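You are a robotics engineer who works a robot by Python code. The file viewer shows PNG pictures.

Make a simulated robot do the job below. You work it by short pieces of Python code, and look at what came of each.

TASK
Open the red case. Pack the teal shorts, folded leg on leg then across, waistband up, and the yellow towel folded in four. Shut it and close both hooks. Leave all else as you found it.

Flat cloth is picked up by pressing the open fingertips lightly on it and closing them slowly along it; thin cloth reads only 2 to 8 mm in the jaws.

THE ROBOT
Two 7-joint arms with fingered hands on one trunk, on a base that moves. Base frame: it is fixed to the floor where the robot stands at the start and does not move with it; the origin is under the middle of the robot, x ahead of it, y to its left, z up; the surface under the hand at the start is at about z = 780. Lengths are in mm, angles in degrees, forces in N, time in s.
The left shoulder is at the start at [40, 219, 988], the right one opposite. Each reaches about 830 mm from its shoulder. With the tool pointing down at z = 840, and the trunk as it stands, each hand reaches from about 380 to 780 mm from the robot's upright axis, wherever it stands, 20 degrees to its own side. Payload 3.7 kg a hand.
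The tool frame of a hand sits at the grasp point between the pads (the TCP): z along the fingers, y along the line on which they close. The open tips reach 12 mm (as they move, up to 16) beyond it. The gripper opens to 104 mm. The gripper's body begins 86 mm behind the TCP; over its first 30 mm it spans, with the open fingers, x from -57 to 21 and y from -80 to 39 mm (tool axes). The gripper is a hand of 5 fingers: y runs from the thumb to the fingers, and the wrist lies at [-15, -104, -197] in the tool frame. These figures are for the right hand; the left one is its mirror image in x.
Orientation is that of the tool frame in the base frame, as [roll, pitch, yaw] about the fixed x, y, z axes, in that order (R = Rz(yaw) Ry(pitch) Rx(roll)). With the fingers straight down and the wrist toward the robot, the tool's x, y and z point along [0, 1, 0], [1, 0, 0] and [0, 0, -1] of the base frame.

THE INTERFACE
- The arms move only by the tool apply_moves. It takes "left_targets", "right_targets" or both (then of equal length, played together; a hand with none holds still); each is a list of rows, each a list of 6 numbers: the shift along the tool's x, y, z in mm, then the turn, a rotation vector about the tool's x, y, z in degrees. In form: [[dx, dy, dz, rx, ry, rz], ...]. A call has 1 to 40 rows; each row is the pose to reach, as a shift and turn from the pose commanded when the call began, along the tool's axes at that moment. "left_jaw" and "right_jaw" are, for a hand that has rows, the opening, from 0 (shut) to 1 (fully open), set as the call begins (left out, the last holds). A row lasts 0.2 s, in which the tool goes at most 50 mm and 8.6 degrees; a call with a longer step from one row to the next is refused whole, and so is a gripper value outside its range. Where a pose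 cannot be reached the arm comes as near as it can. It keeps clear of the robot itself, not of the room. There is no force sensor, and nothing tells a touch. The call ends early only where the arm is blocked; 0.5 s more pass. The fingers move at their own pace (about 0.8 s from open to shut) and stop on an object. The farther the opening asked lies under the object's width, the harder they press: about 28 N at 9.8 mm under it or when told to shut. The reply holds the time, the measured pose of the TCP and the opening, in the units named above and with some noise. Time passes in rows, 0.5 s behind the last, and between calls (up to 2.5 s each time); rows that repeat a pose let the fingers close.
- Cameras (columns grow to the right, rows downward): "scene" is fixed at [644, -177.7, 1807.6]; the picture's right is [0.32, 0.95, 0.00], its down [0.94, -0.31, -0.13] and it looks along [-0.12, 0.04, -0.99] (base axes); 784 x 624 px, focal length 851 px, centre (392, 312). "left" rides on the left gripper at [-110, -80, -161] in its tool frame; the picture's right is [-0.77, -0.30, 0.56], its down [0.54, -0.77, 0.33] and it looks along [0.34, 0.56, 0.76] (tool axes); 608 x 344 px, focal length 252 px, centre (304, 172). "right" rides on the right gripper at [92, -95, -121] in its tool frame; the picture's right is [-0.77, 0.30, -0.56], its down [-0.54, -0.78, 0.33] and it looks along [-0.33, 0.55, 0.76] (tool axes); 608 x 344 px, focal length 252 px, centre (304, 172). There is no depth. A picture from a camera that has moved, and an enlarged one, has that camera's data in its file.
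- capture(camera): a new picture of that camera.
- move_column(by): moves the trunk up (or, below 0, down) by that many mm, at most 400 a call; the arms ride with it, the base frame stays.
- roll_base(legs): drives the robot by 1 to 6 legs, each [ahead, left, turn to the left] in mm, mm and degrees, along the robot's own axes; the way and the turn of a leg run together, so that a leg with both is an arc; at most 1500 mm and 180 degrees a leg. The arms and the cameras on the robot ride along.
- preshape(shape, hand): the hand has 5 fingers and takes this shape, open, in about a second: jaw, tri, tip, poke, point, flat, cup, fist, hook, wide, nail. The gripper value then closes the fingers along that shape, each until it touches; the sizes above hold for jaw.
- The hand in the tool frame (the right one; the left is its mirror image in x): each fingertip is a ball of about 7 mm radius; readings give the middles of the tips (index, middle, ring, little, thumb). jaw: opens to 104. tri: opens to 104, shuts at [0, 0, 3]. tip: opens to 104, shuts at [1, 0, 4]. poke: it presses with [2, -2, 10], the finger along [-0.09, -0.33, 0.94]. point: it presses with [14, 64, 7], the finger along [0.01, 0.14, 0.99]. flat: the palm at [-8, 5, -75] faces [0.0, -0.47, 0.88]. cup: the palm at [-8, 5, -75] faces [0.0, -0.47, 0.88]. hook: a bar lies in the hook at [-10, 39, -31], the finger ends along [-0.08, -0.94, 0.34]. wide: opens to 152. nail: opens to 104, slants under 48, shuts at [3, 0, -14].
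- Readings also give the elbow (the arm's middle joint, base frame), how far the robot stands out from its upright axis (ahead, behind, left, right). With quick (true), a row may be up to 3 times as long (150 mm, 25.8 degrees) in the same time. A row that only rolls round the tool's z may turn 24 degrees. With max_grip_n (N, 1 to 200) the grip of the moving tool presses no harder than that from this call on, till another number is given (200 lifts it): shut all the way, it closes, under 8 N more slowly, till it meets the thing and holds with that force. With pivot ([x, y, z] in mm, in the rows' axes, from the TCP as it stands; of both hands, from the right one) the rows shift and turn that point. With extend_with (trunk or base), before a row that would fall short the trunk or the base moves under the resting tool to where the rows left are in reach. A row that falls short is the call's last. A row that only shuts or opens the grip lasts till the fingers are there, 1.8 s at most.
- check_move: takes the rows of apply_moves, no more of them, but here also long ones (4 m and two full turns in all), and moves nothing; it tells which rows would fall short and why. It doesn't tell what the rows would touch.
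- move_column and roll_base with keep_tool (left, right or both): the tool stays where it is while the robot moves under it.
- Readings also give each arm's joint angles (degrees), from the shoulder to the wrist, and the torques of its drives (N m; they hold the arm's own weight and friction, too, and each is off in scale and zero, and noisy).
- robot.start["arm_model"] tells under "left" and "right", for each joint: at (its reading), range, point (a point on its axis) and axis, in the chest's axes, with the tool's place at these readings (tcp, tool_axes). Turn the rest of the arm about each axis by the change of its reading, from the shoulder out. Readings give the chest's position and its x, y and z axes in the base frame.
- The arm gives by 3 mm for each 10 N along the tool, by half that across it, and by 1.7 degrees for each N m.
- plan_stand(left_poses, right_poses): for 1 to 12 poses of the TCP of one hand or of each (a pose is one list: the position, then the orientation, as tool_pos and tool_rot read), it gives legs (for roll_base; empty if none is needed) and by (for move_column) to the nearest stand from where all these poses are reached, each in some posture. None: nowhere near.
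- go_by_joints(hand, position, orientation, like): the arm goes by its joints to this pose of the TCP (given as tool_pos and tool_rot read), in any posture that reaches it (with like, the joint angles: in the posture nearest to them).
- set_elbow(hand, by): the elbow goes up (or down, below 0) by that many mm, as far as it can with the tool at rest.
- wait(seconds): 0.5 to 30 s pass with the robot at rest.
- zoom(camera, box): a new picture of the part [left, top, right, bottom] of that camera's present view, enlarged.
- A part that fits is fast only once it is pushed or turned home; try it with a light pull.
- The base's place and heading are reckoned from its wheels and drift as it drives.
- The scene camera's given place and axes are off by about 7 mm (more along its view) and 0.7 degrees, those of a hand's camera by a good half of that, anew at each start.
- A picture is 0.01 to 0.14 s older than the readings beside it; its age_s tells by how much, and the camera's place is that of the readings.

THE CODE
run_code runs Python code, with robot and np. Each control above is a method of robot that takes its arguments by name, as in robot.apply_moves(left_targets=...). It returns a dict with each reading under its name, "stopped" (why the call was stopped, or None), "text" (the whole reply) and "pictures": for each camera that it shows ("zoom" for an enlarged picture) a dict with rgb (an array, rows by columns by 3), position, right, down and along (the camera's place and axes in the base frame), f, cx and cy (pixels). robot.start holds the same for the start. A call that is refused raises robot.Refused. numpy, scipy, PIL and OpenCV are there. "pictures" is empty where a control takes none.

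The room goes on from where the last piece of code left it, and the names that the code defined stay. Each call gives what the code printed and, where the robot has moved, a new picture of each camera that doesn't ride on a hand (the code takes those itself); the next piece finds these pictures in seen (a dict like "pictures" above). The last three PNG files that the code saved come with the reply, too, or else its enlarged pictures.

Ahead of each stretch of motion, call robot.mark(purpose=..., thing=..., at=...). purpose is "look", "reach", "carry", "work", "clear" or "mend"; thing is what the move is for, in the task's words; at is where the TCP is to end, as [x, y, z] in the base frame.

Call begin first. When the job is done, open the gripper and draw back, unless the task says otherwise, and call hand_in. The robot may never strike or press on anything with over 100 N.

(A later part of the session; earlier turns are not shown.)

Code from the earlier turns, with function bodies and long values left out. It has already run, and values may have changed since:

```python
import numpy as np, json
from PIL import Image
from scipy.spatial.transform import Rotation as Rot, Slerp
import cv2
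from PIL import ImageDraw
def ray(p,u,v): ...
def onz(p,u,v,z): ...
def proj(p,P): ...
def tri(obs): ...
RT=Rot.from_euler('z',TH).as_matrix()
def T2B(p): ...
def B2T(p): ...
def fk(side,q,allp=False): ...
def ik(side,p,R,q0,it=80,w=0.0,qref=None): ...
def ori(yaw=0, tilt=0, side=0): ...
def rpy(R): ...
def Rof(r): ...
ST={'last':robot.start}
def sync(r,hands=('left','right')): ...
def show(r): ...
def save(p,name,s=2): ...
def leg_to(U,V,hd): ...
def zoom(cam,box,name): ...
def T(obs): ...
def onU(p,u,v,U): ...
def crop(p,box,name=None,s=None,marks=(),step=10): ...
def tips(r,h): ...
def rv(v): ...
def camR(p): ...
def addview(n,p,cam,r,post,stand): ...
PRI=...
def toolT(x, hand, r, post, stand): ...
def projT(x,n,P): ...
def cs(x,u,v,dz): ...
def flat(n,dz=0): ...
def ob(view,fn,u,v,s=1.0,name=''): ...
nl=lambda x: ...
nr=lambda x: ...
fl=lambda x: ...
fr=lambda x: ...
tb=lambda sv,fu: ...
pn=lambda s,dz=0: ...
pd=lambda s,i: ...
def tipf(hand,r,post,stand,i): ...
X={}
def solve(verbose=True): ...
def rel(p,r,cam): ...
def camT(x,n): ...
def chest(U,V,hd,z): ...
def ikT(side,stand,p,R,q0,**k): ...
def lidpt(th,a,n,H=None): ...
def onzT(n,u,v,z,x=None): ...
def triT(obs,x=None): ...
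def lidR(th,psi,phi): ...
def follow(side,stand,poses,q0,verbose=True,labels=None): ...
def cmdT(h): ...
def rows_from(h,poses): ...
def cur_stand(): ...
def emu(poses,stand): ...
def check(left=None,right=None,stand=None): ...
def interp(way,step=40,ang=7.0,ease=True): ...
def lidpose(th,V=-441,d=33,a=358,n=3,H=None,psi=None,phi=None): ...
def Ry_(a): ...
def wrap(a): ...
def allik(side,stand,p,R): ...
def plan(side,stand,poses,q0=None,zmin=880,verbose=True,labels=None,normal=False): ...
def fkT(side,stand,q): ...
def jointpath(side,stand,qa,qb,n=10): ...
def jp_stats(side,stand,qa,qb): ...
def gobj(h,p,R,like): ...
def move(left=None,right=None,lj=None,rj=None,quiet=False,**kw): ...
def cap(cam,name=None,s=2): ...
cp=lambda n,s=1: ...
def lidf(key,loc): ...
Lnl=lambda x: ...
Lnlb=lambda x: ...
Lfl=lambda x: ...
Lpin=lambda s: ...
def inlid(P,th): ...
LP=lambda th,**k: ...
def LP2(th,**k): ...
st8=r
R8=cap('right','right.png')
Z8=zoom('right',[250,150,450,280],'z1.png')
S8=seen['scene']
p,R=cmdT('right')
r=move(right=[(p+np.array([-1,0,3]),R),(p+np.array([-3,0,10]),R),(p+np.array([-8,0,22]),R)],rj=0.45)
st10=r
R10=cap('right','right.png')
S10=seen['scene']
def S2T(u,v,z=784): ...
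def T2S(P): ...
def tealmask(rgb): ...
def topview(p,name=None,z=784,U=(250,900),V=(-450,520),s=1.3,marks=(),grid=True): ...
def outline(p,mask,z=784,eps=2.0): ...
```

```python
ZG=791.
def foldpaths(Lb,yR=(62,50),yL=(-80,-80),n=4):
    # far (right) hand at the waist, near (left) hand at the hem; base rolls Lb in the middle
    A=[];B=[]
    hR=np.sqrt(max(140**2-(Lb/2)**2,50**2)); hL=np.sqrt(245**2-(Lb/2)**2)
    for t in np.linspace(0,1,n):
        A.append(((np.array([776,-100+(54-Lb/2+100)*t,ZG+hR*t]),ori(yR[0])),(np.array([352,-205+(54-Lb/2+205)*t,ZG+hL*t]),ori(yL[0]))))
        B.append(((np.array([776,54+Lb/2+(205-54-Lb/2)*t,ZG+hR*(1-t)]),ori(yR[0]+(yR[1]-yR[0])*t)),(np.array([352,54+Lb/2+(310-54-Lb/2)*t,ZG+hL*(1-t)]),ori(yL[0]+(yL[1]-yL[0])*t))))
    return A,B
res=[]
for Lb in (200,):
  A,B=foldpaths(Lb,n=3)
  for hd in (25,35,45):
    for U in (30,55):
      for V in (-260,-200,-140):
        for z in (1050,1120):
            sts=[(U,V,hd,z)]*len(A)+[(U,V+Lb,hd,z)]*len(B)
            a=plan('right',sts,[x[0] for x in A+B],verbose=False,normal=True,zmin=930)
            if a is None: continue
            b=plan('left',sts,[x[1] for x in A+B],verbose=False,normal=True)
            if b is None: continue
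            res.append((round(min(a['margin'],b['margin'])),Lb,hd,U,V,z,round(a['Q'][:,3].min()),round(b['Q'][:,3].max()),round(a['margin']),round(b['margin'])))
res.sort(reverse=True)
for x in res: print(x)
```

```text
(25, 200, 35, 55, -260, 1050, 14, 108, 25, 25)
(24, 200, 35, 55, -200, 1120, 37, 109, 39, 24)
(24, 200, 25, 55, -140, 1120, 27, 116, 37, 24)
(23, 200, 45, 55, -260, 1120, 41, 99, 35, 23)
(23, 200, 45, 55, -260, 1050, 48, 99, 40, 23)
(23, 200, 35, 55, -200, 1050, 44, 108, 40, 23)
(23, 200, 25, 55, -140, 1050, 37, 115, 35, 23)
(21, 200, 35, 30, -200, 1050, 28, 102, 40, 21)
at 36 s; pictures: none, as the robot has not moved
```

```python
stB=(55,-200,35,1085)
A,B=foldpaths(200,n=3)
gR=(np.array([776,-112,ZG]),ori(62)); gL=(np.array([352,-222,ZG]),ori(-80))
preR=(gR[0]+np.array([-25,0,75]),gR[1]); preL=(gL[0]+np.array([15,30,75]),gL[1])
sts=[stB]*(2+len(A))+[(stB[0],stB[1]+200,stB[2],stB[3])]*len(B)
oR=plan('right',sts,[preR,gR]+[x[0] for x in A+B],normal=True,zmin=930)
oL=plan('left',sts,[preL,gL]+[x[1] for x in A+B],normal=True)
eL=emu([preL],stB)[0]; eR=emu([preR],stB)[0]; print(eL[0],eR[0])
jointpath('left',cur_stand(),ST['last']['left_joint angles'],oL['Q'][0])
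p,R=cmdT('right')
pathR=interp([(p,R),(p+np.array([-60,10,10]),R),(np.array([770,-410,1150.]),Slerp([0,1],Rot.from_matrix([R,eR[1]]))(.5).as_matrix()),eR])
check(right=pathR+emu([gR]+[x[0] for x in A],stB))
```

```text
0 [ 751. -112.  866.] [ 54.  33. -17.  69.  53. -83. -22.] mg 32 el [ 496. -365.  943.] wr [ 715. -211. 1063.]
   1 [ 776. -112.  791.] [ 52.  31. -18.  56.  53. -72. -31.] mg 40 el [ 490. -353.  931.] wr [ 740. -211.  988.]
   2 [ 776. -100.  791.] [ 53.  29. -19.  55.  52. -72. -30.] mg 40 el [ 491. -344.  933.] wr [ 740. -199.  988.]
   3 [776. -73. 840.] [ 60.  27. -22.  54.  51. -75. -27.] mg 40 el [ 502. -324.  959.] wr [ 740. -172. 1037.]
   4 [776. -46. 889.] [ 67.  25. -24.  51.  50. -78. -24.] mg 37 el [ 510. -301.  991.] wr [ 740. -145. 1086.]
   5 [776. 154. 889.] [ 67.  25. -24.  51.  50. -78. -24.] mg 37 el [ 510. -101.  991.] wr [ 740.   55. 1086.]
   6 [776. 180. 840.] [ 64.  21. -24.  48.  44. -71. -18.] mg 40 el [499. -83. 970.] wr [ 730.   84. 1037.]
   7 [776. 205. 791.] [ 62.  16. -25.  42.  37. -63. -12.] mg 39 el [487. -60. 959.] wr [720. 115. 988.]
no solution at 1 [ 352. -222.  791.] D 417.0
[ 364.3 -415.4  998.8] [ 756.2 -399.2  998.8]
Traceback (most recent call last):
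  File "code38", line 10, in <module>
    jointpath('left',cur_stand(),ST['last']['left_joint angles'],oL['Q'][0])
                                                                 ~~^^^^^
TypeError: 'NoneType' object is not subscriptable
at 36 s; pictures: none, as the robot has not moved
```

```python
res=[]
for hd in (20,30,40,50):
  for U in (30,55):
    for V in (-320,-280,-240,-200):
        for z in (1050,1120):
            st=(U,V,hd,z)
            a=plan('right',st,[gR,(np.array([776,-46,890.]),gR[1])],verbose=False,normal=True,zmin=930)
            if a is None: continue
            b=plan('left',st,[gL,(np.array([352,-46,1010.]),gL[1])],verbose=False,normal=True)
            if b is None: continue
            res.append((round(min(a['margin'],b['margin'])),hd,U,V,z,round(a['Q'][:,3].min()),b['Q'][0].round().tolist(),round(a['margin']),round(b['margin'])))
res.sort(reverse=True)
for x in res: print(x)
```

```text
(25, 40, 30, -280, 1120, 20, [60.0, 2.0, -83.0, 93.0, 81.0, -66.0, -37.0], 35, 25)
(24, 40, 55, -320, 1120, 23, [60.0, 10.0, -81.0, 99.0, 83.0, -67.0, -38.0], 31, 24)
(24, 40, 55, -320, 1050, 23, [75.0, 11.0, -86.0, 103.0, 95.0, -63.0, -33.0], 28, 24)
(24, 30, 55, -200, 1120, 39, [52.0, 2.0, -80.0, 103.0, 65.0, -69.0, -18.0], 26, 24)
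(24, 30, 55, -240, 1120, 25, [52.0, 8.0, -77.0, 105.0, 68.0, -70.0, -23.0], 39, 24)
(23, 50, 55, -320, 1120, 50, [66.0, -0.0, -89.0, 91.0, 91.0, -64.0, -46.0], 28, 23)
(23, 50, 55, -320, 1050, 50, [80.0, -0.0, -92.0, 95.0, 104.0, -60.0, -41.0], 29, 23)
(23, 40, 55, -280, 1050, 41, [71.0, 5.0, -83.0, 103.0, 88.0, -65.0, -27.0], 25, 23)
(22, 40, 55, -240, 1120, 51, [56.0, -1.0, -83.0, 98.0, 74.0, -68.0, -29.0], 26, 22)
(22, 40, 55, -240, 1050, 51, [70.0, -1.0, -84.0, 102.0, 85.0, -65.0, -21.0], 26, 22)
(22, 40, 55, -280, 1120, 41, [56.0, 5.0, -80.0, 99.0, 77.0, -69.0, -34.0], 33, 22)
(22, 40, 30, -280, 1050, 19, [72.0, 2.0, -83.0, 97.0, 90.0, -66.0, -31.0], 27, 22)
(22, 30, 55, -200, 1050, 39, [64.0, 1.0, -79.0, 107.0, 74.0, -70.0, -11.0], 37, 22)
(22, 30, 55, -240, 1050, 25, [64.0, 8.0, -78.0, 110.0, 77.0, -70.0, -15.0], 35, 22)
(18, 30, 30, -200, 1120, 11, [56.0, 1.0, -82.0, 97.0, 69.0, -66.0, -21.0], 18, 24)
(15, 30, 30, -200, 1050, 10, [68.0, 0.0, -81.0, 101.0, 78.0, -66.0, -14.0], 15, 23)
at 36 s; pictures: none, as the robot has not moved
```

```python
stB=(55,-255,35,1085); Lb=230
A,B=foldpaths(Lb,n=3)
sts=[stB]*(2+len(A))+[(stB[0],stB[1]+Lb,stB[2],stB[3])]*len(B)
oR=plan('right',sts,[preR,gR]+[x[0] for x in A+B],normal=True,zmin=930)
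oL=plan('left',sts,[preL,gL]+[x[1] for x in A+B],normal=True)
eL=emu([preL],stB)[0]; eR=emu([preR],stB)[0]; print(eL[0],eR[0])
jointpath('left',cur_stand(),ST['last']['left_joint angles'],oL['Q'][0])
p,R=cmdT('right')
pathR=interp([(p,R),(p+np.array([-60,10,10]),R),(np.array([780,-390,1150.]),Slerp([0,1],Rot.from_matrix([R,eR[1]]))(.5).as_matrix()),eR])
check(right=pathR+emu([gR]+[x[0] for x in A],stB))
```

```text
0 [ 751. -112.  866.] [ 58.  25. -17.  63.  46. -82. -22.] mg 33 el [ 496. -370.  949.] wr [ 715. -211. 1063.]
   1 [ 776. -112.  791.] [ 57.  23. -18.  48.  47. -70. -31.] mg 40 el [ 491. -359.  942.] wr [ 740. -211.  988.]
   2 [ 776. -100.  791.] [ 59.  21. -19.  46.  46. -69. -31.] mg 40 el [ 491. -349.  947.] wr [ 740. -199.  988.]
   3 [776. -80. 831.] [ 64.  20. -21.  45.  45. -72. -28.] mg 40 el [ 498. -335.  970.] wr [ 740. -180. 1028.]
   4 [776. -61. 871.] [ 70.  18. -22.  41.  44. -74. -26.] mg 40 el [ 503. -317.  998.] wr [ 740. -160. 1068.]
   5 [776. 169. 871.] [ 70.  18. -22.  41.  44. -74. -26.] mg 40 el [503. -87. 998.] wr [ 740.   70. 1068.]
   6 [776. 187. 831.] [ 67.  15. -22.  39.  39. -68. -20.] mg 38 el [493. -74. 982.] wr [ 730.   92. 1028.]
   7 [776. 205. 791.] [ 66.  11. -23.  33.  34. -60. -14.] mg 34 el [483. -56. 976.] wr [720. 115. 988.]
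   0 [ 367. -192.  866.] [ 69.   7. -73. 105.  87. -74. -23.] mg 30 el [193. 136. 978.] wr [ 364.  -87. 1063.]
   1 [ 352. -222.  791.] [ 62.   6. -81. 105.  77. -68. -23.] mg 29 el [182. 120. 937.] wr [ 349. -117.  988.]
   2 [ 352. -205.  791.] [ 62.   9. -80. 105.  79. -68. -25.] mg 32 el [174. 131. 938.] wr [ 349. -100.  988.]
   3 [ 352. -133.  899.] [ 73.  17. -69. 109.  95. -77. -27.] mg 38 el [ 162.  178. 1000.] wr [ 349.  -28. 1096.]
   4 [ 352.  -61. 1007.] [ 83.  22. -58. 102. 111. -89. -32.] mg 26 el [ 148.  203. 1060.] wr [ 349.   44. 1205.]
   5 [ 352.  169. 1007.] [ 83.  22. -58. 102. 111. -89. -32.] mg 26 el [ 148.  433. 1060.] wr [ 349.  274. 1205.]
   6 [352. 240. 899.] [ 73.  32. -65. 100. 106. -84. -49.] mg 31 el [  91.  457. 1011.] wr [ 349.  345. 1096.]
   7 [352. 310. 791.] [ 63.  36. -67.  88. 103. -81. -69.] mg 34 el [ 58. 457. 971.] wr [349. 415. 988.]
[ 373.3 -361.1  998.8] [ 765.2 -344.9  998.8]
0.0 tcp [ 344.  -22. 1206.] z [ 0.2  0.1 -1. ] el [ -46.   71. 1436.] wr [ 201.  -74. 1370.]
0.1 tcp [ 321.   49. 1208.] z [ 0.2  0.1 -1. ] el [ -95.   97. 1386.] wr [ 179.   -7. 1373.]
0.2 tcp [ 299.   93. 1183.] z [ 0.2 -0.  -1. ] el [-124.  118. 1323.] wr [ 160.   51. 1353.]
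0.3 tcp [ 293.  108. 1141.] z [ 0.2 -0.1 -1. ] el [-130.  133. 1253.] wr [ 154.   93. 1316.]
0.4 tcp [ 306.   91. 1094.] z [ 0.2 -0.3 -0.9] el [-111.  141. 1186.] wr [ 169.  114. 1269.]
0.5 tcp [ 335.   44. 1053.] z [ 0.1 -0.4 -0.9] el [ -69.  141. 1128.] wr [ 206.  109. 1225.]
0.6 tcp [ 368.  -27. 1028.] z [ 0.  -0.4 -0.9] el [ -10.  132. 1086.] wr [ 258.   77. 1192.]
0.7 tcp [ 394. -114. 1016.] z [-0.1 -0.4 -0.9] el [  60.  113. 1064.] wr [ 314.   19. 1177.]
0.8 tcp [ 404. -205. 1013.] z [-0.1 -0.3 -0.9] el [ 132.   83. 1062.] wr [ 360.  -61. 1178.]
0.9 tcp [ 396. -291. 1010.] z [-0.1 -0.2 -1. ] el [ 200.   43. 1079.] wr [ 386. -156. 1188.]
1.0 tcp [ 374. -360.  999.] z [ 0.  0. -1.] el [ 255.   -8. 1111.] wr [ 387. -256. 1197.]
every row is in reach
right fingertips at the last pose, as now bent (base frame): [[693.0, -501.0, 1000.0], [702.0, -516.0, 1000.0], [713.0, -529.0, 1004.0], [722.0, -541.0, 1016.0], [645.0, -542.0, 1001.0]]
at 36 s; pictures: scene
```

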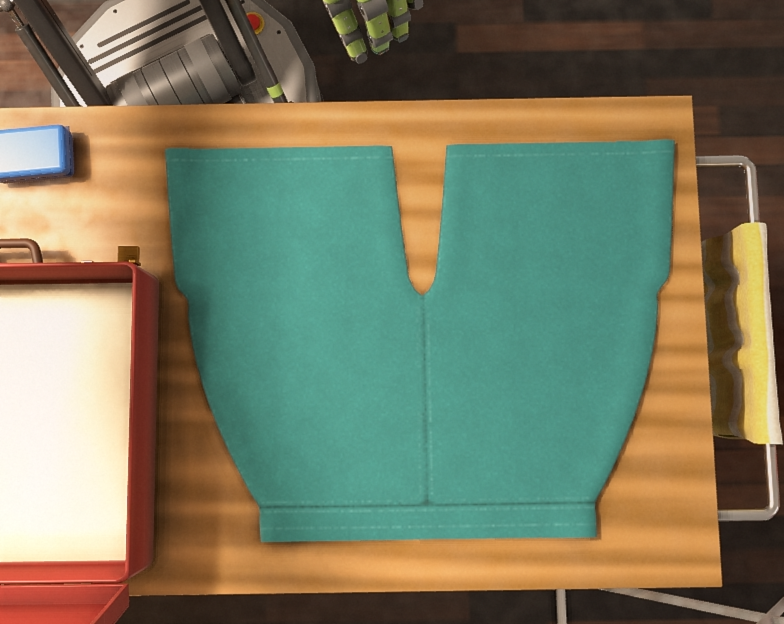

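```python
robot.mark(purpose='reach',thing='teal shorts (waist and hem corners)',at=list(T2B(gR[0])))
r=move(right=pathR,rj=0.5,quiet=True)
r=gobj('left',*eL,oL['Q'][0])
r=robot.roll_base(legs=[leg_to(*stB[:3])]); show(r); sync(r)
r=robot.move_column(by=float(stB[3]-r['chest position'][2])); show(r); sync(r); st11=r
L11=cap('left','left.png'); R11=cap('right','right.png')
```

```text
err right [-1.3  1.3 -0.7] w 51.2
Traceback (most recent call last):
  File "code41", line 4, in <module>
    r=gobj('left',*eL,oL['Q'][0])
  File "code23", line 7, in gobj
    r=robot.go_by_joints(hand=h,position=[float(v) for v in T2B(p)],orientation=[float(v) for v in rpy(RT@R)],like=[float(v) for v in like]); show(r); CMD[h]=(T2B(p),RT@R); return r
Refused: it found no way there; nothing moved
at 38 s; pictures: scene
```

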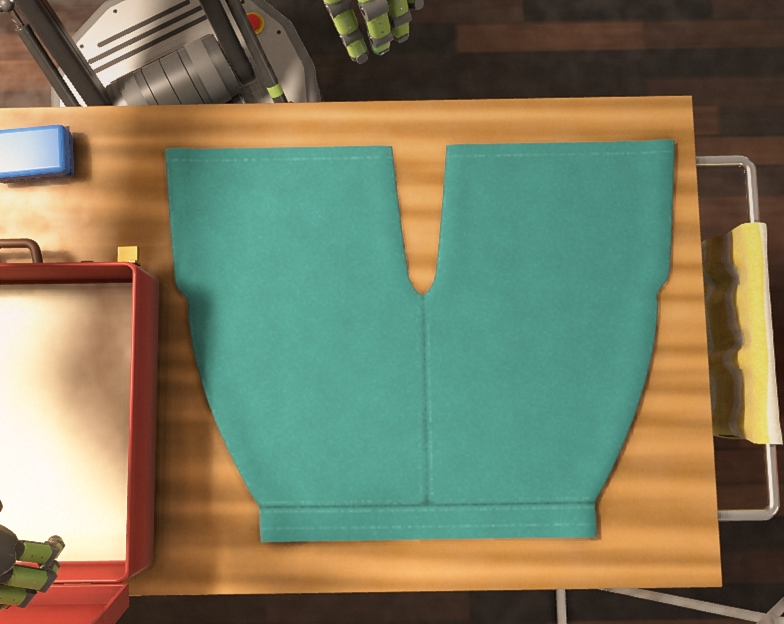

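```python
show(ST['last'])
check(left=interp([cmdT('left'),eL]))
for name,ps in dict(pre=[preL],g=[gL],apex=[A[-1][1]]).items():
    e=emu(ps,stB)[0]
    print(name,robot.plan_stand(left_poses=[[float(v) for v in np.r_[T2B(e[0]),rpy(RT@e[1])]]])['text'].replace('\n',' '))
    check(left=[e])
```

```text
t 38.5 stopped: None | base [-63.4, -368.7, 8.1] T [  50.4 -370.7] chest z 1215.9
  left T [ 347.1  -23.1 1204.6] rpyT [165.2   0.  115.5] w 103.6 q [-11.8 133.1  39.4 135.4  80.7 -56.2  83.3] elbowT [ -45.2   69.7 1433.8]
  right T [ 763.9 -343.6  998.1] rpyT [-179.9    0.   142.6] w 51.2 q [ 89.   43.2 -92.   63.4  95.9 -50.6  -9. ] elbowT [ 491.7 -631.4 1211. ]
left hand would fall short: row 13, 14, 15, 16, 17, 18 (row 13: joint 1, 2 at its end (1 is at the shoulder); short by 22.0 mm and 6.0 degrees; another posture of the arm reaches the last pose; with extend_with the robot looks for a place from which the rows are in reach)
left fingertips at the last pose, as now bent (base frame): [[224.0, -510.0, 996.0], [240.0, -516.0, 995.0], [256.0, -522.0, 999.0], [271.0, -524.0, 1018.0], [263.0, -400.0, 997.0]]
pre legs: [] by: 0.0
left hand would fall short: row 1 (row 1: joint 1, 2 at its end (1 is at the shoulder); short by 127.0 mm and 37.0 degrees; another posture of the arm reaches the last pose; with extend_with the robot looks for a place from which the rows are in reach)
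left fingertips at the last pose, as now bent (base frame): [[224.0, -510.0, 994.0], [240.0, -516.0, 993.0], [256.0, -522.0, 997.0], [271.0, -523.0, 1016.0], [264.0, -400.0, 995.0]]
g legs: [] by: 0.0
left hand would fall short: row 1 (row 1: joint 1, 2 at its end (1 is at the shoulder); short by 178.0 mm and 44.0 degrees; another posture of the arm reaches the last pose; with extend_with the robot looks for a place from which the rows are in reach)
left fingertips at the last pose, as now bent (base frame): [[197.0, -530.0, 919.0], [213.0, -536.0, 918.0], [229.0, -542.0, 922.0], [245.0, -543.0, 941.0], [237.0, -420.0, 920.0]]
apex legs: [] by: 0.0
left hand would fall short: row 1 (row 1: joint 1, 2 at its end (1 is at the shoulder); short by 16.0 mm and 8.0 degrees; another posture of the arm reaches the last pose; with extend_with the robot looks for a place from which the rows are in reach)
left fingertips at the last pose, as now bent (base frame): [[270.0, -386.0, 1135.0], [286.0, -392.0, 1134.0], [302.0, -398.0, 1138.0], [317.0, -400.0, 1157.0], [310.0, -276.0, 1136.0]]
at 38 s; pictures: scene
```

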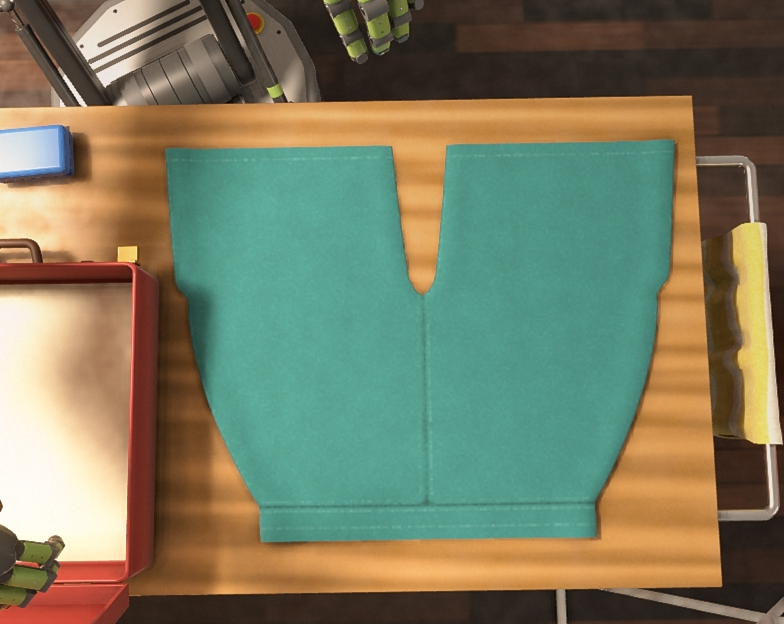

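```python
stC=cur_stand(); qa=ST['last']['left_joint angles']; res=[]
for tgt in [(np.array([380,-100,1080.]),ori(-20)),(np.array([380,-150,1060.]),ori(-45)),(np.array([390,-200,1050.]),ori(-60)),(np.array([380,-250,1030.]),ori(-70))]:
    Q,El,M,W=allik('left',stC,*tgt)
    k=np.where((Q[:,1]<75)&(Q[:,1]>15)&(Q[:,5]<0)&(M>12)&(Q[:,0]>30)&(Q[:,0]<110))[0]
    print(tgt[0])
    for j in k[::3]: print('  ',Q[j].round(),El[j].round(),jp_stats('left',stC,qa,Q[j]))
```

```text
[ 380. -100. 1080.]
   [  55.   34.  -32.  125.   66. -100.   20.] [ 131.   93. 1074.] (np.float64(163.0), array([ 274.,  -99., 1073.]), array([ 380.,  116., 1216.]), np.float64(463.0))
   [ 63.  42. -44. 125.  71. -90.  24.] [ 112.  122. 1117.] (np.float64(153.0), array([ 277.,  -99., 1079.]), array([ 380.,  110., 1215.]), np.float64(443.0))
   [ 74.  48. -58. 125.  76. -80.  27.] [  95.  141. 1165.] (np.float64(144.0), array([ 279.,  -99., 1081.]), array([ 380.,  105., 1215.]), np.float64(429.0))
   [ 89.  52. -75. 125.  80. -69.  30.] [  81.  150. 1217.] (np.float64(137.0), array([ 280.,  -99., 1081.]), array([ 380.,  102., 1216.]), np.float64(419.0))
   [106.  53. -95. 125.  84. -58.  31.] [  70.  148. 1270.] (np.float64(129.0), array([ 282., -100., 1081.]), array([ 380.,   99., 1217.]), np.float64(409.0))
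[ 380. -150. 1060.]
   [  51.   26.  -33.  121.   72. -100.   -1.] [ 154.   62. 1049.] (np.float64(167.0), array([ 274., -149., 1050.]), array([ 380.,  112., 1213.]), np.float64(516.0))
   [ 59.  34. -43. 121.  78. -89.   2.] [ 140.   96. 1087.] (np.float64(156.0), array([ 278., -149., 1058.]), array([ 380.,  106., 1213.]), np.float64(493.0))
   [ 68.  40. -55. 121.  83. -79.   3.] [ 127.  120. 1133.] (np.float64(145.0), array([ 281., -149., 1061.]), array([ 380.,  101., 1213.]), np.float64(475.0))
   [ 80.  45. -70. 121.  88. -68.   4.] [ 116.  135. 1183.] (np.float64(135.0), array([ 283., -149., 1061.]), array([ 380.,   97., 1213.]), np.float64(460.0))
   [ 94.  47. -87. 121.  93. -57.   4.] [ 108.  140. 1235.] (np.float64(124.0), array([ 285., -149., 1061.]), array([ 380.,   92., 1213.]), np.float64(447.0))
   [ 109.   46. -104.  121.  100.  -46.    3.] [ 103.  134. 1288.] (np.float64(113.0), array([ 287., -150., 1061.]), array([ 380.,   87., 1213.]), np.float64(438.0))
[ 390. -200. 1050.]
   [  52.   18.  -37.  115.   74. -100.  -12.] [ 186.   29. 1043.] (np.float64(174.0), array([ 276., -199., 1033.]), array([ 390.,  117., 1213.]), np.float64(584.0))
   [ 59.  25. -47. 115.  80. -90.  -9.] [ 178.   65. 1079.] (np.float64(161.0), array([ 280., -199., 1044.]), array([ 390.,  111., 1212.]), np.float64(559.0))
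   [ 68.  31. -58. 115.  86. -79.  -8.] [ 170.   92. 1122.] (np.float64(147.0), array([ 284., -199., 1051.]), array([ 390.,  105., 1212.]), np.float64(537.0))
   [ 79.  35. -70. 115.  92. -69.  -8.] [ 163.  110. 1170.] (np.float64(134.0), array([ 287., -199., 1051.]), array([ 391.,   99., 1212.]), np.float64(517.0))
   [ 91.  37. -84. 115.  98. -59.  -9.] [ 157.  117. 1220.] (np.float64(121.0), array([ 289., -199., 1051.]), array([ 391.,   93., 1213.]), np.float64(500.0))
   [103.  37. -99. 115. 106. -48. -12.] [ 153.  114. 1272.] (np.float64(109.0), array([ 291., -199., 1051.]), array([ 392.,   86., 1212.]), np.float64(487.0))
[ 380. -250. 1030.]
   [ 55.  16. -47. 115.  77. -94. -15.] [ 198.   23. 1049.] (np.float64(176.0), array([ 279., -249., 1016.]), array([ 382.,  111., 1210.]), np.float64(621.0))
   [ 63.  22. -57. 115.  83. -83. -13.] [ 196.   55. 1089.] (np.float64(160.0), array([ 284., -249., 1030.]), array([ 383.,  104., 1210.]), np.float64(596.0))
   [ 72.  27. -68. 115.  89. -73. -12.] [ 194.   78. 1135.] (np.float64(144.0), array([ 287., -249., 1031.]), array([ 386.,   98., 1210.]), np.float64(574.0))
   [ 83.  29. -80. 115.  95. -62. -12.] [ 192.   91. 1184.] (np.float64(129.0), array([ 290., -249., 1031.]), array([ 389.,   92., 1211.]), np.float64(555.0))
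   [ 94.  30. -92. 115. 101. -52. -14.] [ 190.   94. 1235.] (np.float64(114.0), array([ 294., -249., 1031.]), array([ 391.,   85., 1211.]), np.float64(539.0))
   [ 105.   29. -105.  115.  110.  -42.  -18.] [ 189.   86. 1286.] (np.float64(100.0), array([ 295., -249., 1031.]), array([ 392.,   77., 1211.]), np.float64(531.0))
at 38 s; pictures: none, as the robot has not moved
```

```python
r=gobj('left',np.array([390,-200,1050.]),ori(-60),[72,33,-62,115,88,-75,-8])
pathL=interp([cmdT('left'),eL])
check(left=pathL+emu([gL]+[x[1] for x in A],stB)+emu([x[1] for x in B],(stB[0],stB[1]+Lb,stB[2],stB[3])),
      right=[cmdT('right')]*len(pathL)+emu([gR]+[x[0] for x in A],stB)+emu([x[0] for x in B],(stB[0],stB[1]+Lb,stB[2],stB[3])))
```

```text
Traceback (most recent call last):
  File "code44", line 2, in <module>
    r=gobj('left',np.array([390,-200,1050.]),ori(-60),[72,33,-62,115,88,-75,-8])
  File "code23", line 7, in gobj
    r=robot.go_by_joints(hand=h,position=[float(v) for v in T2B(p)],orientation=[float(v) for v in rpy(RT@R)],like=[float(v) for v in like]); show(r); CMD[h]=(T2B(p),RT@R); return r
Refused: it found no way there; nothing moved
at 38 s; pictures: scene
```

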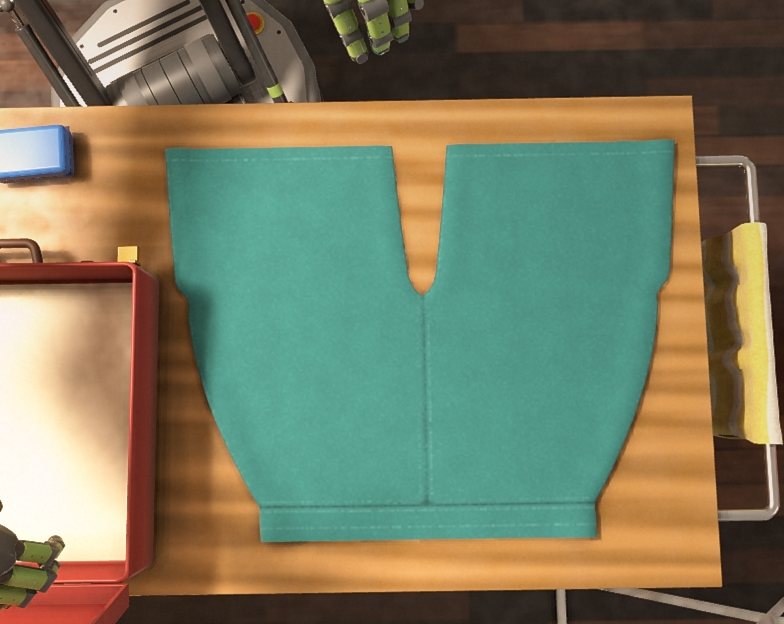

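```python
print(ST['last']['left_joint angles'])
for mid in [(np.array([450,-60,1160.]),ori(-10,0)),(np.array([480,-40,1130.]),ori(-15,0)),(np.array([450,-120,1150.]),ori(-30,0))]:
    pth=interp([cmdT('left'),mid]); print(mid[0]); check(left=pth)
    o=plan('left',stC,[cmdT('left')]+pth,q0=np.array(qa),verbose=False); qm=o['Q'][-1]; print(qm.round())
    for tgt in [(np.array([430,-200,1050.]),ori(-60)),eL]:
        Q,El,M,W=allik('left',stC,*tgt)
        k=np.where((Q[:,1]<75)&(Q[:,5]<0)&(M>12)&(Q[:,0]>60)&(Q[:,0]<100))[0]
        for j in k[::4]: print('  ',tgt[0],Q[j].round(),jp_stats('left',stC,qm,Q[j]))
```

```text
[-11.8, 133.1, 39.4, 135.4, 80.7, -56.2, 83.3]
[ 450.  -60. 1160.]
every row is in reach
left fingertips at the last pose, as now bent (base frame): [[458.0, -225.0, 1157.0], [467.0, -210.0, 1156.0], [476.0, -195.0, 1160.0], [480.0, -181.0, 1179.0], [357.0, -165.0, 1158.0]]
[-55. 137.  71. 105. 100. -55.  27.]
   [ 430. -200. 1050.] [ 62.  21. -48. 106.  79. -89. -14.] (np.float64(316.0), array([ 252., -199.,  995.]), array([ 450.,  211., 1181.]), np.float64(887.0))
   [ 430. -200. 1050.] [ 73.  28. -63. 106.  88. -76. -13.] (np.float64(290.0), array([ 270., -199., 1019.]), array([ 450.,  203., 1183.]), np.float64(842.0))
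   [ 430. -200. 1050.] [ 87.  32. -80. 106.  98. -62. -13.] (np.float64(270.0), array([ 283., -199., 1043.]), array([ 450.,  196., 1186.]), np.float64(809.0))
   [ 373.3 -361.1  998.8] [ 61.   4. -64. 105.  81. -84. -24.] (np.float64(336.0), array([ 248., -360.,  929.]), array([ 450.,  204., 1168.]), np.float64(1050.0))
   [ 373.3 -361.1  998.8] [ 72.   8. -76. 105.  89. -71. -23.] (np.float64(303.0), array([ 269., -360.,  965.]), array([ 450.,  198., 1171.]), np.float64(1011.0))
   [ 373.3 -361.1  998.8] [ 84.  10. -88. 105.  99. -58. -24.] (np.float64(275.0), array([ 287., -360., 1000.]), array([ 450.,  191., 1175.]), np.float64(986.0))
   [ 373.3 -361.1  998.8] [  97.    9. -101.  105.  111.  -45.  -28.] (np.float64(248.0), array([ 301., -361., 1000.]), array([ 450.,  184., 1178.]), np.float64(977.0))
[ 480.  -40. 1130.]
every row is in reach
left fingertips at the last pose, as now bent (base frame): [[490.0, -219.0, 1127.0], [500.0, -205.0, 1126.0], [510.0, -191.0, 1130.0], [516.0, -177.0, 1149.0], [395.0, -151.0, 1128.0]]
[-56. 140.  64.  97. 107. -48.  13.]
   [ 430. -200. 1050.] [ 62.  21. -48. 106.  79. -89. -14.] (np.float64(329.0), array([ 251., -199.,  981.]), array([ 480.,  230., 1159.]), np.float64(923.0))
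   [ 430. -200. 1050.] [ 73.  28. -63. 106.  88. -76. -13.] (np.float64(308.0), array([ 268., -199., 1005.]), array([ 480.,  226., 1163.]), np.float64(887.0))
   [ 430. -200. 1050.] [ 87.  32. -80. 106.  98. -62. -13.] (np.float64(290.0), array([ 281., -199., 1028.]), array([ 480.,  225., 1168.]), np.float64(864.0))
   [ 373.3 -361.1  998.8] [ 61.   4. -64. 105.  81. -84. -24.] (np.float64(351.0), array([ 244., -360.,  911.]), array([ 480.,  226., 1143.]), np.float64(1094.0))
   [ 373.3 -361.1  998.8] [ 72.   8. -76. 105.  89. -71. -23.] (np.float64(322.0), array([ 265., -360.,  946.]), array([ 480.,  223., 1148.]), np.float64(1062.0))
   [ 373.3 -361.1  998.8] [ 84.  10. -88. 105.  99. -58. -24.] (np.float64(297.0), array([ 284., -360.,  980.]), array([ 480.,  221., 1154.]), np.float64(1045.0))
   [ 373.3 -361.1  998.8] [  97.    9. -101.  105.  111.  -45.  -28.] (np.float64(274.0), array([ 298., -361., 1000.]), array([ 480.,  218., 1160.]), np.float64(1043.0))
[ 450. -120. 1150.]
every row is in reach
left fingertips at the last pose, as now bent (base frame): [[426.0, -296.0, 1147.0], [440.0, -286.0, 1146.0], [453.0, -275.0, 1150.0], [462.0, -263.0, 1169.0], [352.0, -206.0, 1148.0]]
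[-60. 141.  76. 104. 108. -53.   9.]
   [ 430. -200. 1050.] [ 62.  21. -48. 106.  79. -89. -14.] (np.float64(366.0), array([ 253., -199.,  996.]), array([ 450.,  204., 1177.]), np.float64(928.0))
   [ 430. -200. 1050.] [ 73.  28. -63. 106.  88. -76. -13.] (np.float64(342.0), array([ 270., -199., 1021.]), array([ 450.,  197., 1180.]), np.float64(883.0))
   [ 430. -200. 1050.] [ 87.  32. -80. 106.  98. -62. -13.] (np.float64(324.0), array([ 286., -199., 1044.]), array([ 450.,  191., 1184.]), np.float64(851.0))
   [ 373.3 -361.1  998.8] [ 61.   4. -64. 105.  81. -84. -24.] (np.float64(366.0), array([ 248., -360.,  930.]), array([ 450.,  198., 1161.]), np.float64(1089.0))
   [ 373.3 -361.1  998.8] [ 72.   8. -76. 105.  89. -71. -23.] (np.float64(335.0), array([ 270., -360.,  966.]), array([ 450.,  192., 1165.]), np.float64(1050.0))
   [ 373.3 -361.1  998.8] [ 84.  10. -88. 105.  99. -58. -24.] (np.float64(305.0), array([ 289., -360., 1000.]), array([ 450.,  186., 1171.]), np.float64(1026.0))
   [ 373.3 -361.1  998.8] [  97.    9. -101.  105.  111.  -45.  -28.] (np.float64(280.0), array([ 305., -361., 1000.]), array([ 450.,  178., 1177.]), np.float64(1020.0))
at 38 s; pictures: scene
```

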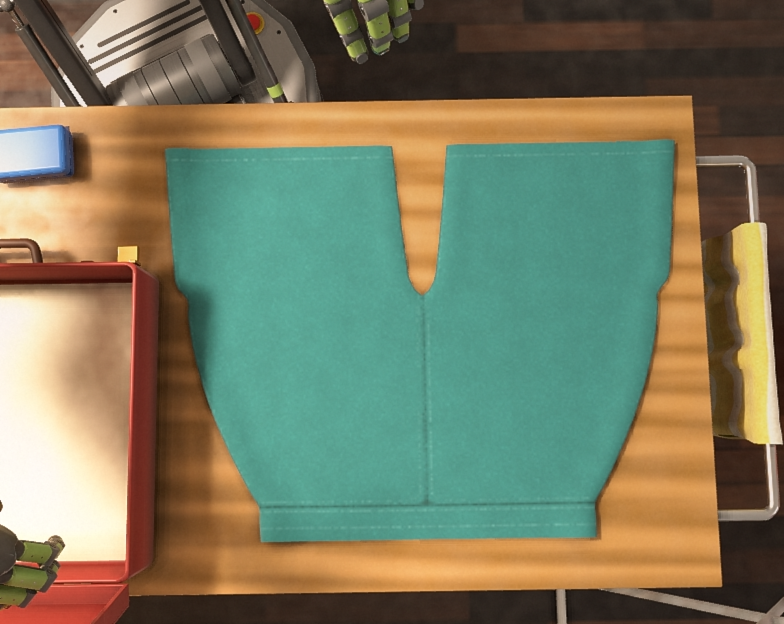

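```python
cands=[(np.array([390,-200,1050.]),ori(-60),[91,37,-84,115,98,-59,-9]),
(np.array([380,-150,1060.]),ori(-45),[94,47,-87,121,93,-57,4]),
(np.array([380,-100,1080.]),ori(-20),[89,52,-75,125,80,-69,30]),
(np.array([380,-100,1080.]),ori(-20),[106,53,-95,125,84,-58,31])]
ok=False
for p,R,like in cands:
    try:
        r=gobj('left',p,R,like); ok=True; break
    except robot.Refused as e: print('refused',p,like,e)
```

```text
t 43.1 stopped: None | base [-63.4, -368.7, 8.1] T [  50.4 -370.7] chest z 1220.7
  left T [ 390.  -200.2 1050.1] rpyT [-179.9   -0.1   30.1] w 103.6 q [ 87.7  37.8 -81.8 116.2  96.  -60.2  -8. ] elbowT [ 155.4  116.  1214. ]
  right T [ 764.5 -344.6  998.3] rpyT [-179.8    0.   142.5] w 51.2 q [ 88.6  43.3 -92.1  63.5  95.7 -50.2  -8.9] elbowT [ 490.6 -631.7 1215.2]
at 43 s; pictures: scene
```

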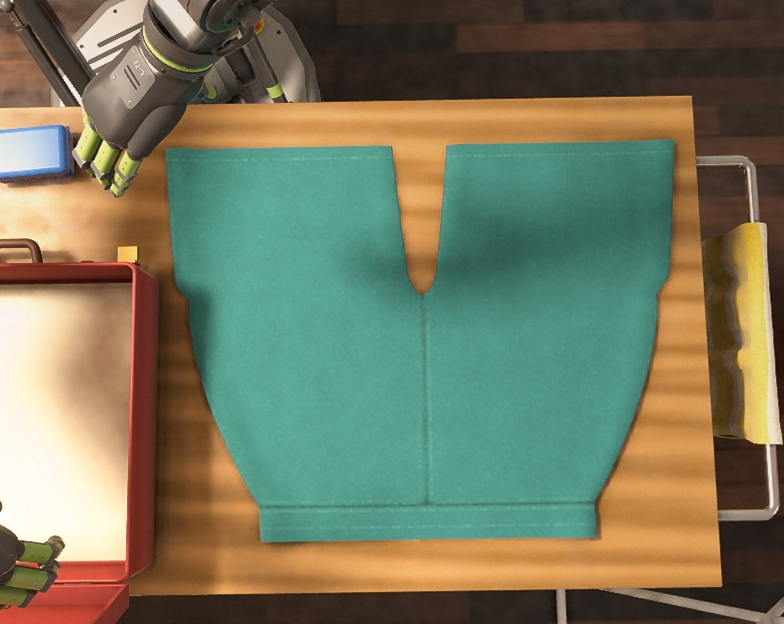

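```python
pathL=interp([cmdT('left'),eL])
stB2=(stB[0],stB[1]+Lb,stB[2],stB[3])
print(len(pathL))
check(left=pathL+emu([gL]+[x[1] for x in A],stB)+emu([x[1] for x in B],stB2),
      right=[cmdT('right')]*len(pathL)+emu([gR]+[x[0] for x in A],stB)+emu([x[0] for x in B],stB2))
```

```text
6
every row is in reach
left fingertips at the last pose, as now bent (base frame): [[336.0, -261.0, 924.0], [352.0, -267.0, 923.0], [368.0, -273.0, 927.0], [383.0, -274.0, 946.0], [376.0, -151.0, 925.0]]
right fingertips at the last pose, as now bent (base frame): [[717.0, -474.0, 923.0], [724.0, -489.0, 923.0], [731.0, -505.0, 927.0], [738.0, -518.0, 939.0], [658.0, -505.0, 924.0]]
at 43 s; pictures: scene
```

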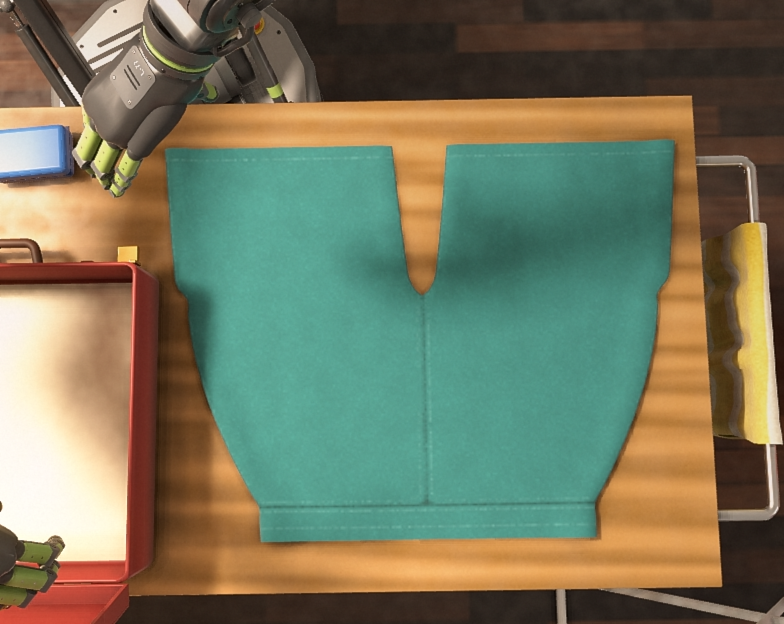

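```python
r=robot.roll_base(legs=[leg_to(*stB[:3])]); show(r); sync(r)
r=robot.move_column(by=float(stB[3]-r['chest position'][2])); show(r); sync(r)
def both(wl,wr,step=40,ang=7.0):
    a=interp([cmdT('left')]+wl,step,ang); b=interp([cmdT('right')]+wr,step,ang); n=max(len(a),len(b))
    def re(h,w,n):
        way=[cmdT(h)]+w; P=np.array([x[0] for x in way],float);Rs=Rot.from_matrix(np.array([x[1] for x in way]))
        seg=[max(np.linalg.norm(P[i+1]-P[i])/step,np.degrees((Rs[i].inv()*Rs[i+1]).magnitude())/ang,1e-3) for i in range(len(P)-1)]
        s=np.r_[0,np.cumsum(seg)]; wt=np.ones(n)
        if n>3: wt[0]=wt[-1]=.5
        t=np.minimum(np.cumsum(wt)/wt.sum()*s[-1],s[-1]); sl=Slerp(s,Rs)
        return [(np.array([np.interp(x,s,P[:,k]) for k in range(3)]),sl(x).as_matrix()) for x in t]
    return re('left',wl,n),re('right',wr,n)
a,b=both([(gL[0]+np.array([0,5,35]),gL[1])],[(gR[0]+np.array([0,0,35]),gR[1])])
r=move(left=a,right=b,lj=0.5,rj=0.5); st11=r
L11=cap('left','left.png'); R11=cap('right','right.png')
print(r['left_fingertips'],r['right_fingertips'])
```

```text
t 45.0 stopped: None | base [-23.8, -262.2, 16.8] T [  56.1 -257.2] chest z 1220.7
  left T [ 362.7  -31.8 1050. ] rpyT [180.    0.   39.2] w 103.6 q [ 87.7  37.8 -81.7 116.2  96.  -60.2  -7.9] elbowT [  81.6  242.9 1213. ]
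  right T [ 755.9 -115.3  998.4] rpyT [-179.7    0.   151.6] w 51.5 q [ 88.6  43.3 -92.1  63.5  95.7 -50.2  -8.9] elbowT [ 530.9 -443.8 1214.9]
t 47.1 stopped: None | base [-23.9, -262.5, 16.8] T [  56.1 -257.5] chest z 1082.7
  left T [362.5 -32.9 913.5] rpyT [-179.9    0.    39.1] w 103.6 q [ 88.   37.8 -81.9 116.   96.5 -60.2  -8.3] elbowT [  81.9  242.9 1077. ]
  right T [ 756.1 -117.   862. ] rpyT [-179.8    0.   151.5] w 51.5 q [ 88.8  43.  -92.3  63.   96.1 -50.4  -9.2] elbowT [ 531.6 -442.4 1077.9]
t 49.6 stopped: None | base [-23.9, -262.5, 16.8] T [  56.1 -257.5] chest z 1084.2
  left T [ 353.6 -216.8  826.1] rpyT [179.8  -0.1  10.1] w 52.1 q [ 78.6   8.9 -90.6 108.6  89.1 -55.5 -18. ] elbowT [ 205.4  146.7 1022.2]
  right T [ 775.9 -112.2  826.3] rpyT [-179.8    0.   152. ] w 51.5 q [ 83.9  38.4 -90.   52.7  98.8 -48.4 -17.5] elbowT [ 531.2 -417.7 1056.9]
   err left [1.6 0.2 0.1] w 52.1
   err right [-0.1 -0.2  0.3] w 51.5
[[-6.1, 32.9, 3.9], [11.2, 32.6, 4.0], [27.8, 34.2, -0.5], [43.1, 36.3, -12.2], [-0.9, -34.2, 3.4]] [[6.7, 33.0, 3.9], [-11.1, 33.2, 3.9], [-27.8, 35.1, 0.6], [-42.9, 34.7, -12.1], [0.1, -34.5, 2.6]]
at 50 s; pictures: scene, left.png, right.png
```

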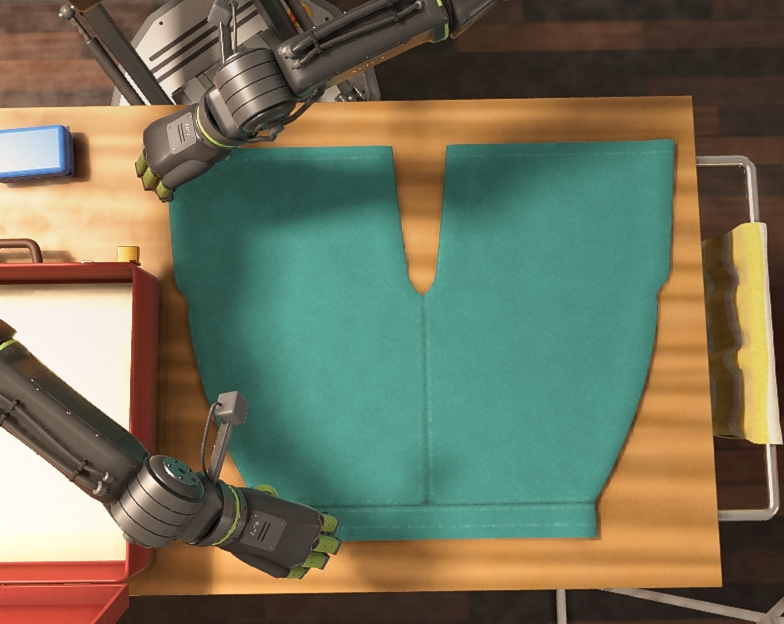

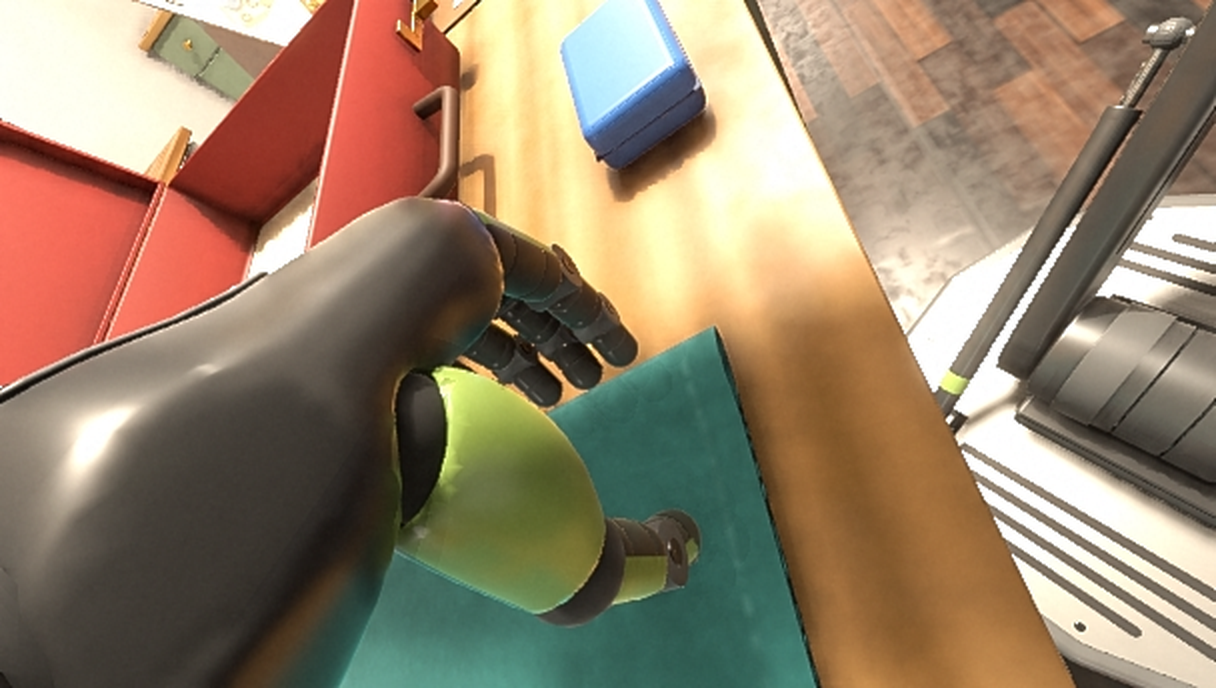

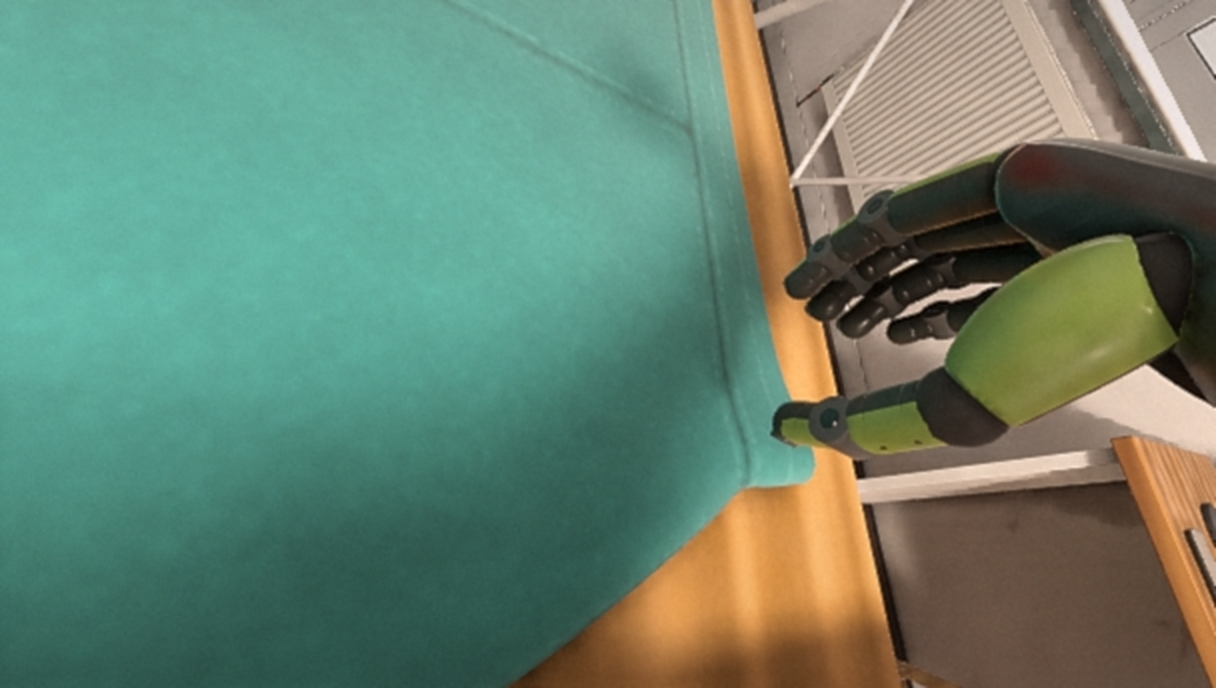

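```python
S11=seen['scene']
ZL11=zoom('left',[250,130,420,320],'z1.png'); ZR11=zoom('right',[330,110,500,270],'z2.png')
a=crop(S11,(120,130,210,215),None,8,marks=[T2S(B2T(t)) for t in tips(st11,'left')])
b=crop(S11,(250,480,360,590),None,7,marks=[T2S(B2T(t)) for t in tips(st11,'right')])
im=Image.new('RGB',(a.width+b.width,max(a.height,b.height)));im.paste(a,(0,0));im.paste(b,(a.width,0));im.save('a.png')
```

```text
None box (120, 130, 210, 215) scale 8
None box (250, 480, 360, 590) scale 7
at 50 s; pictures: z1.png, z2.png, a.png
```

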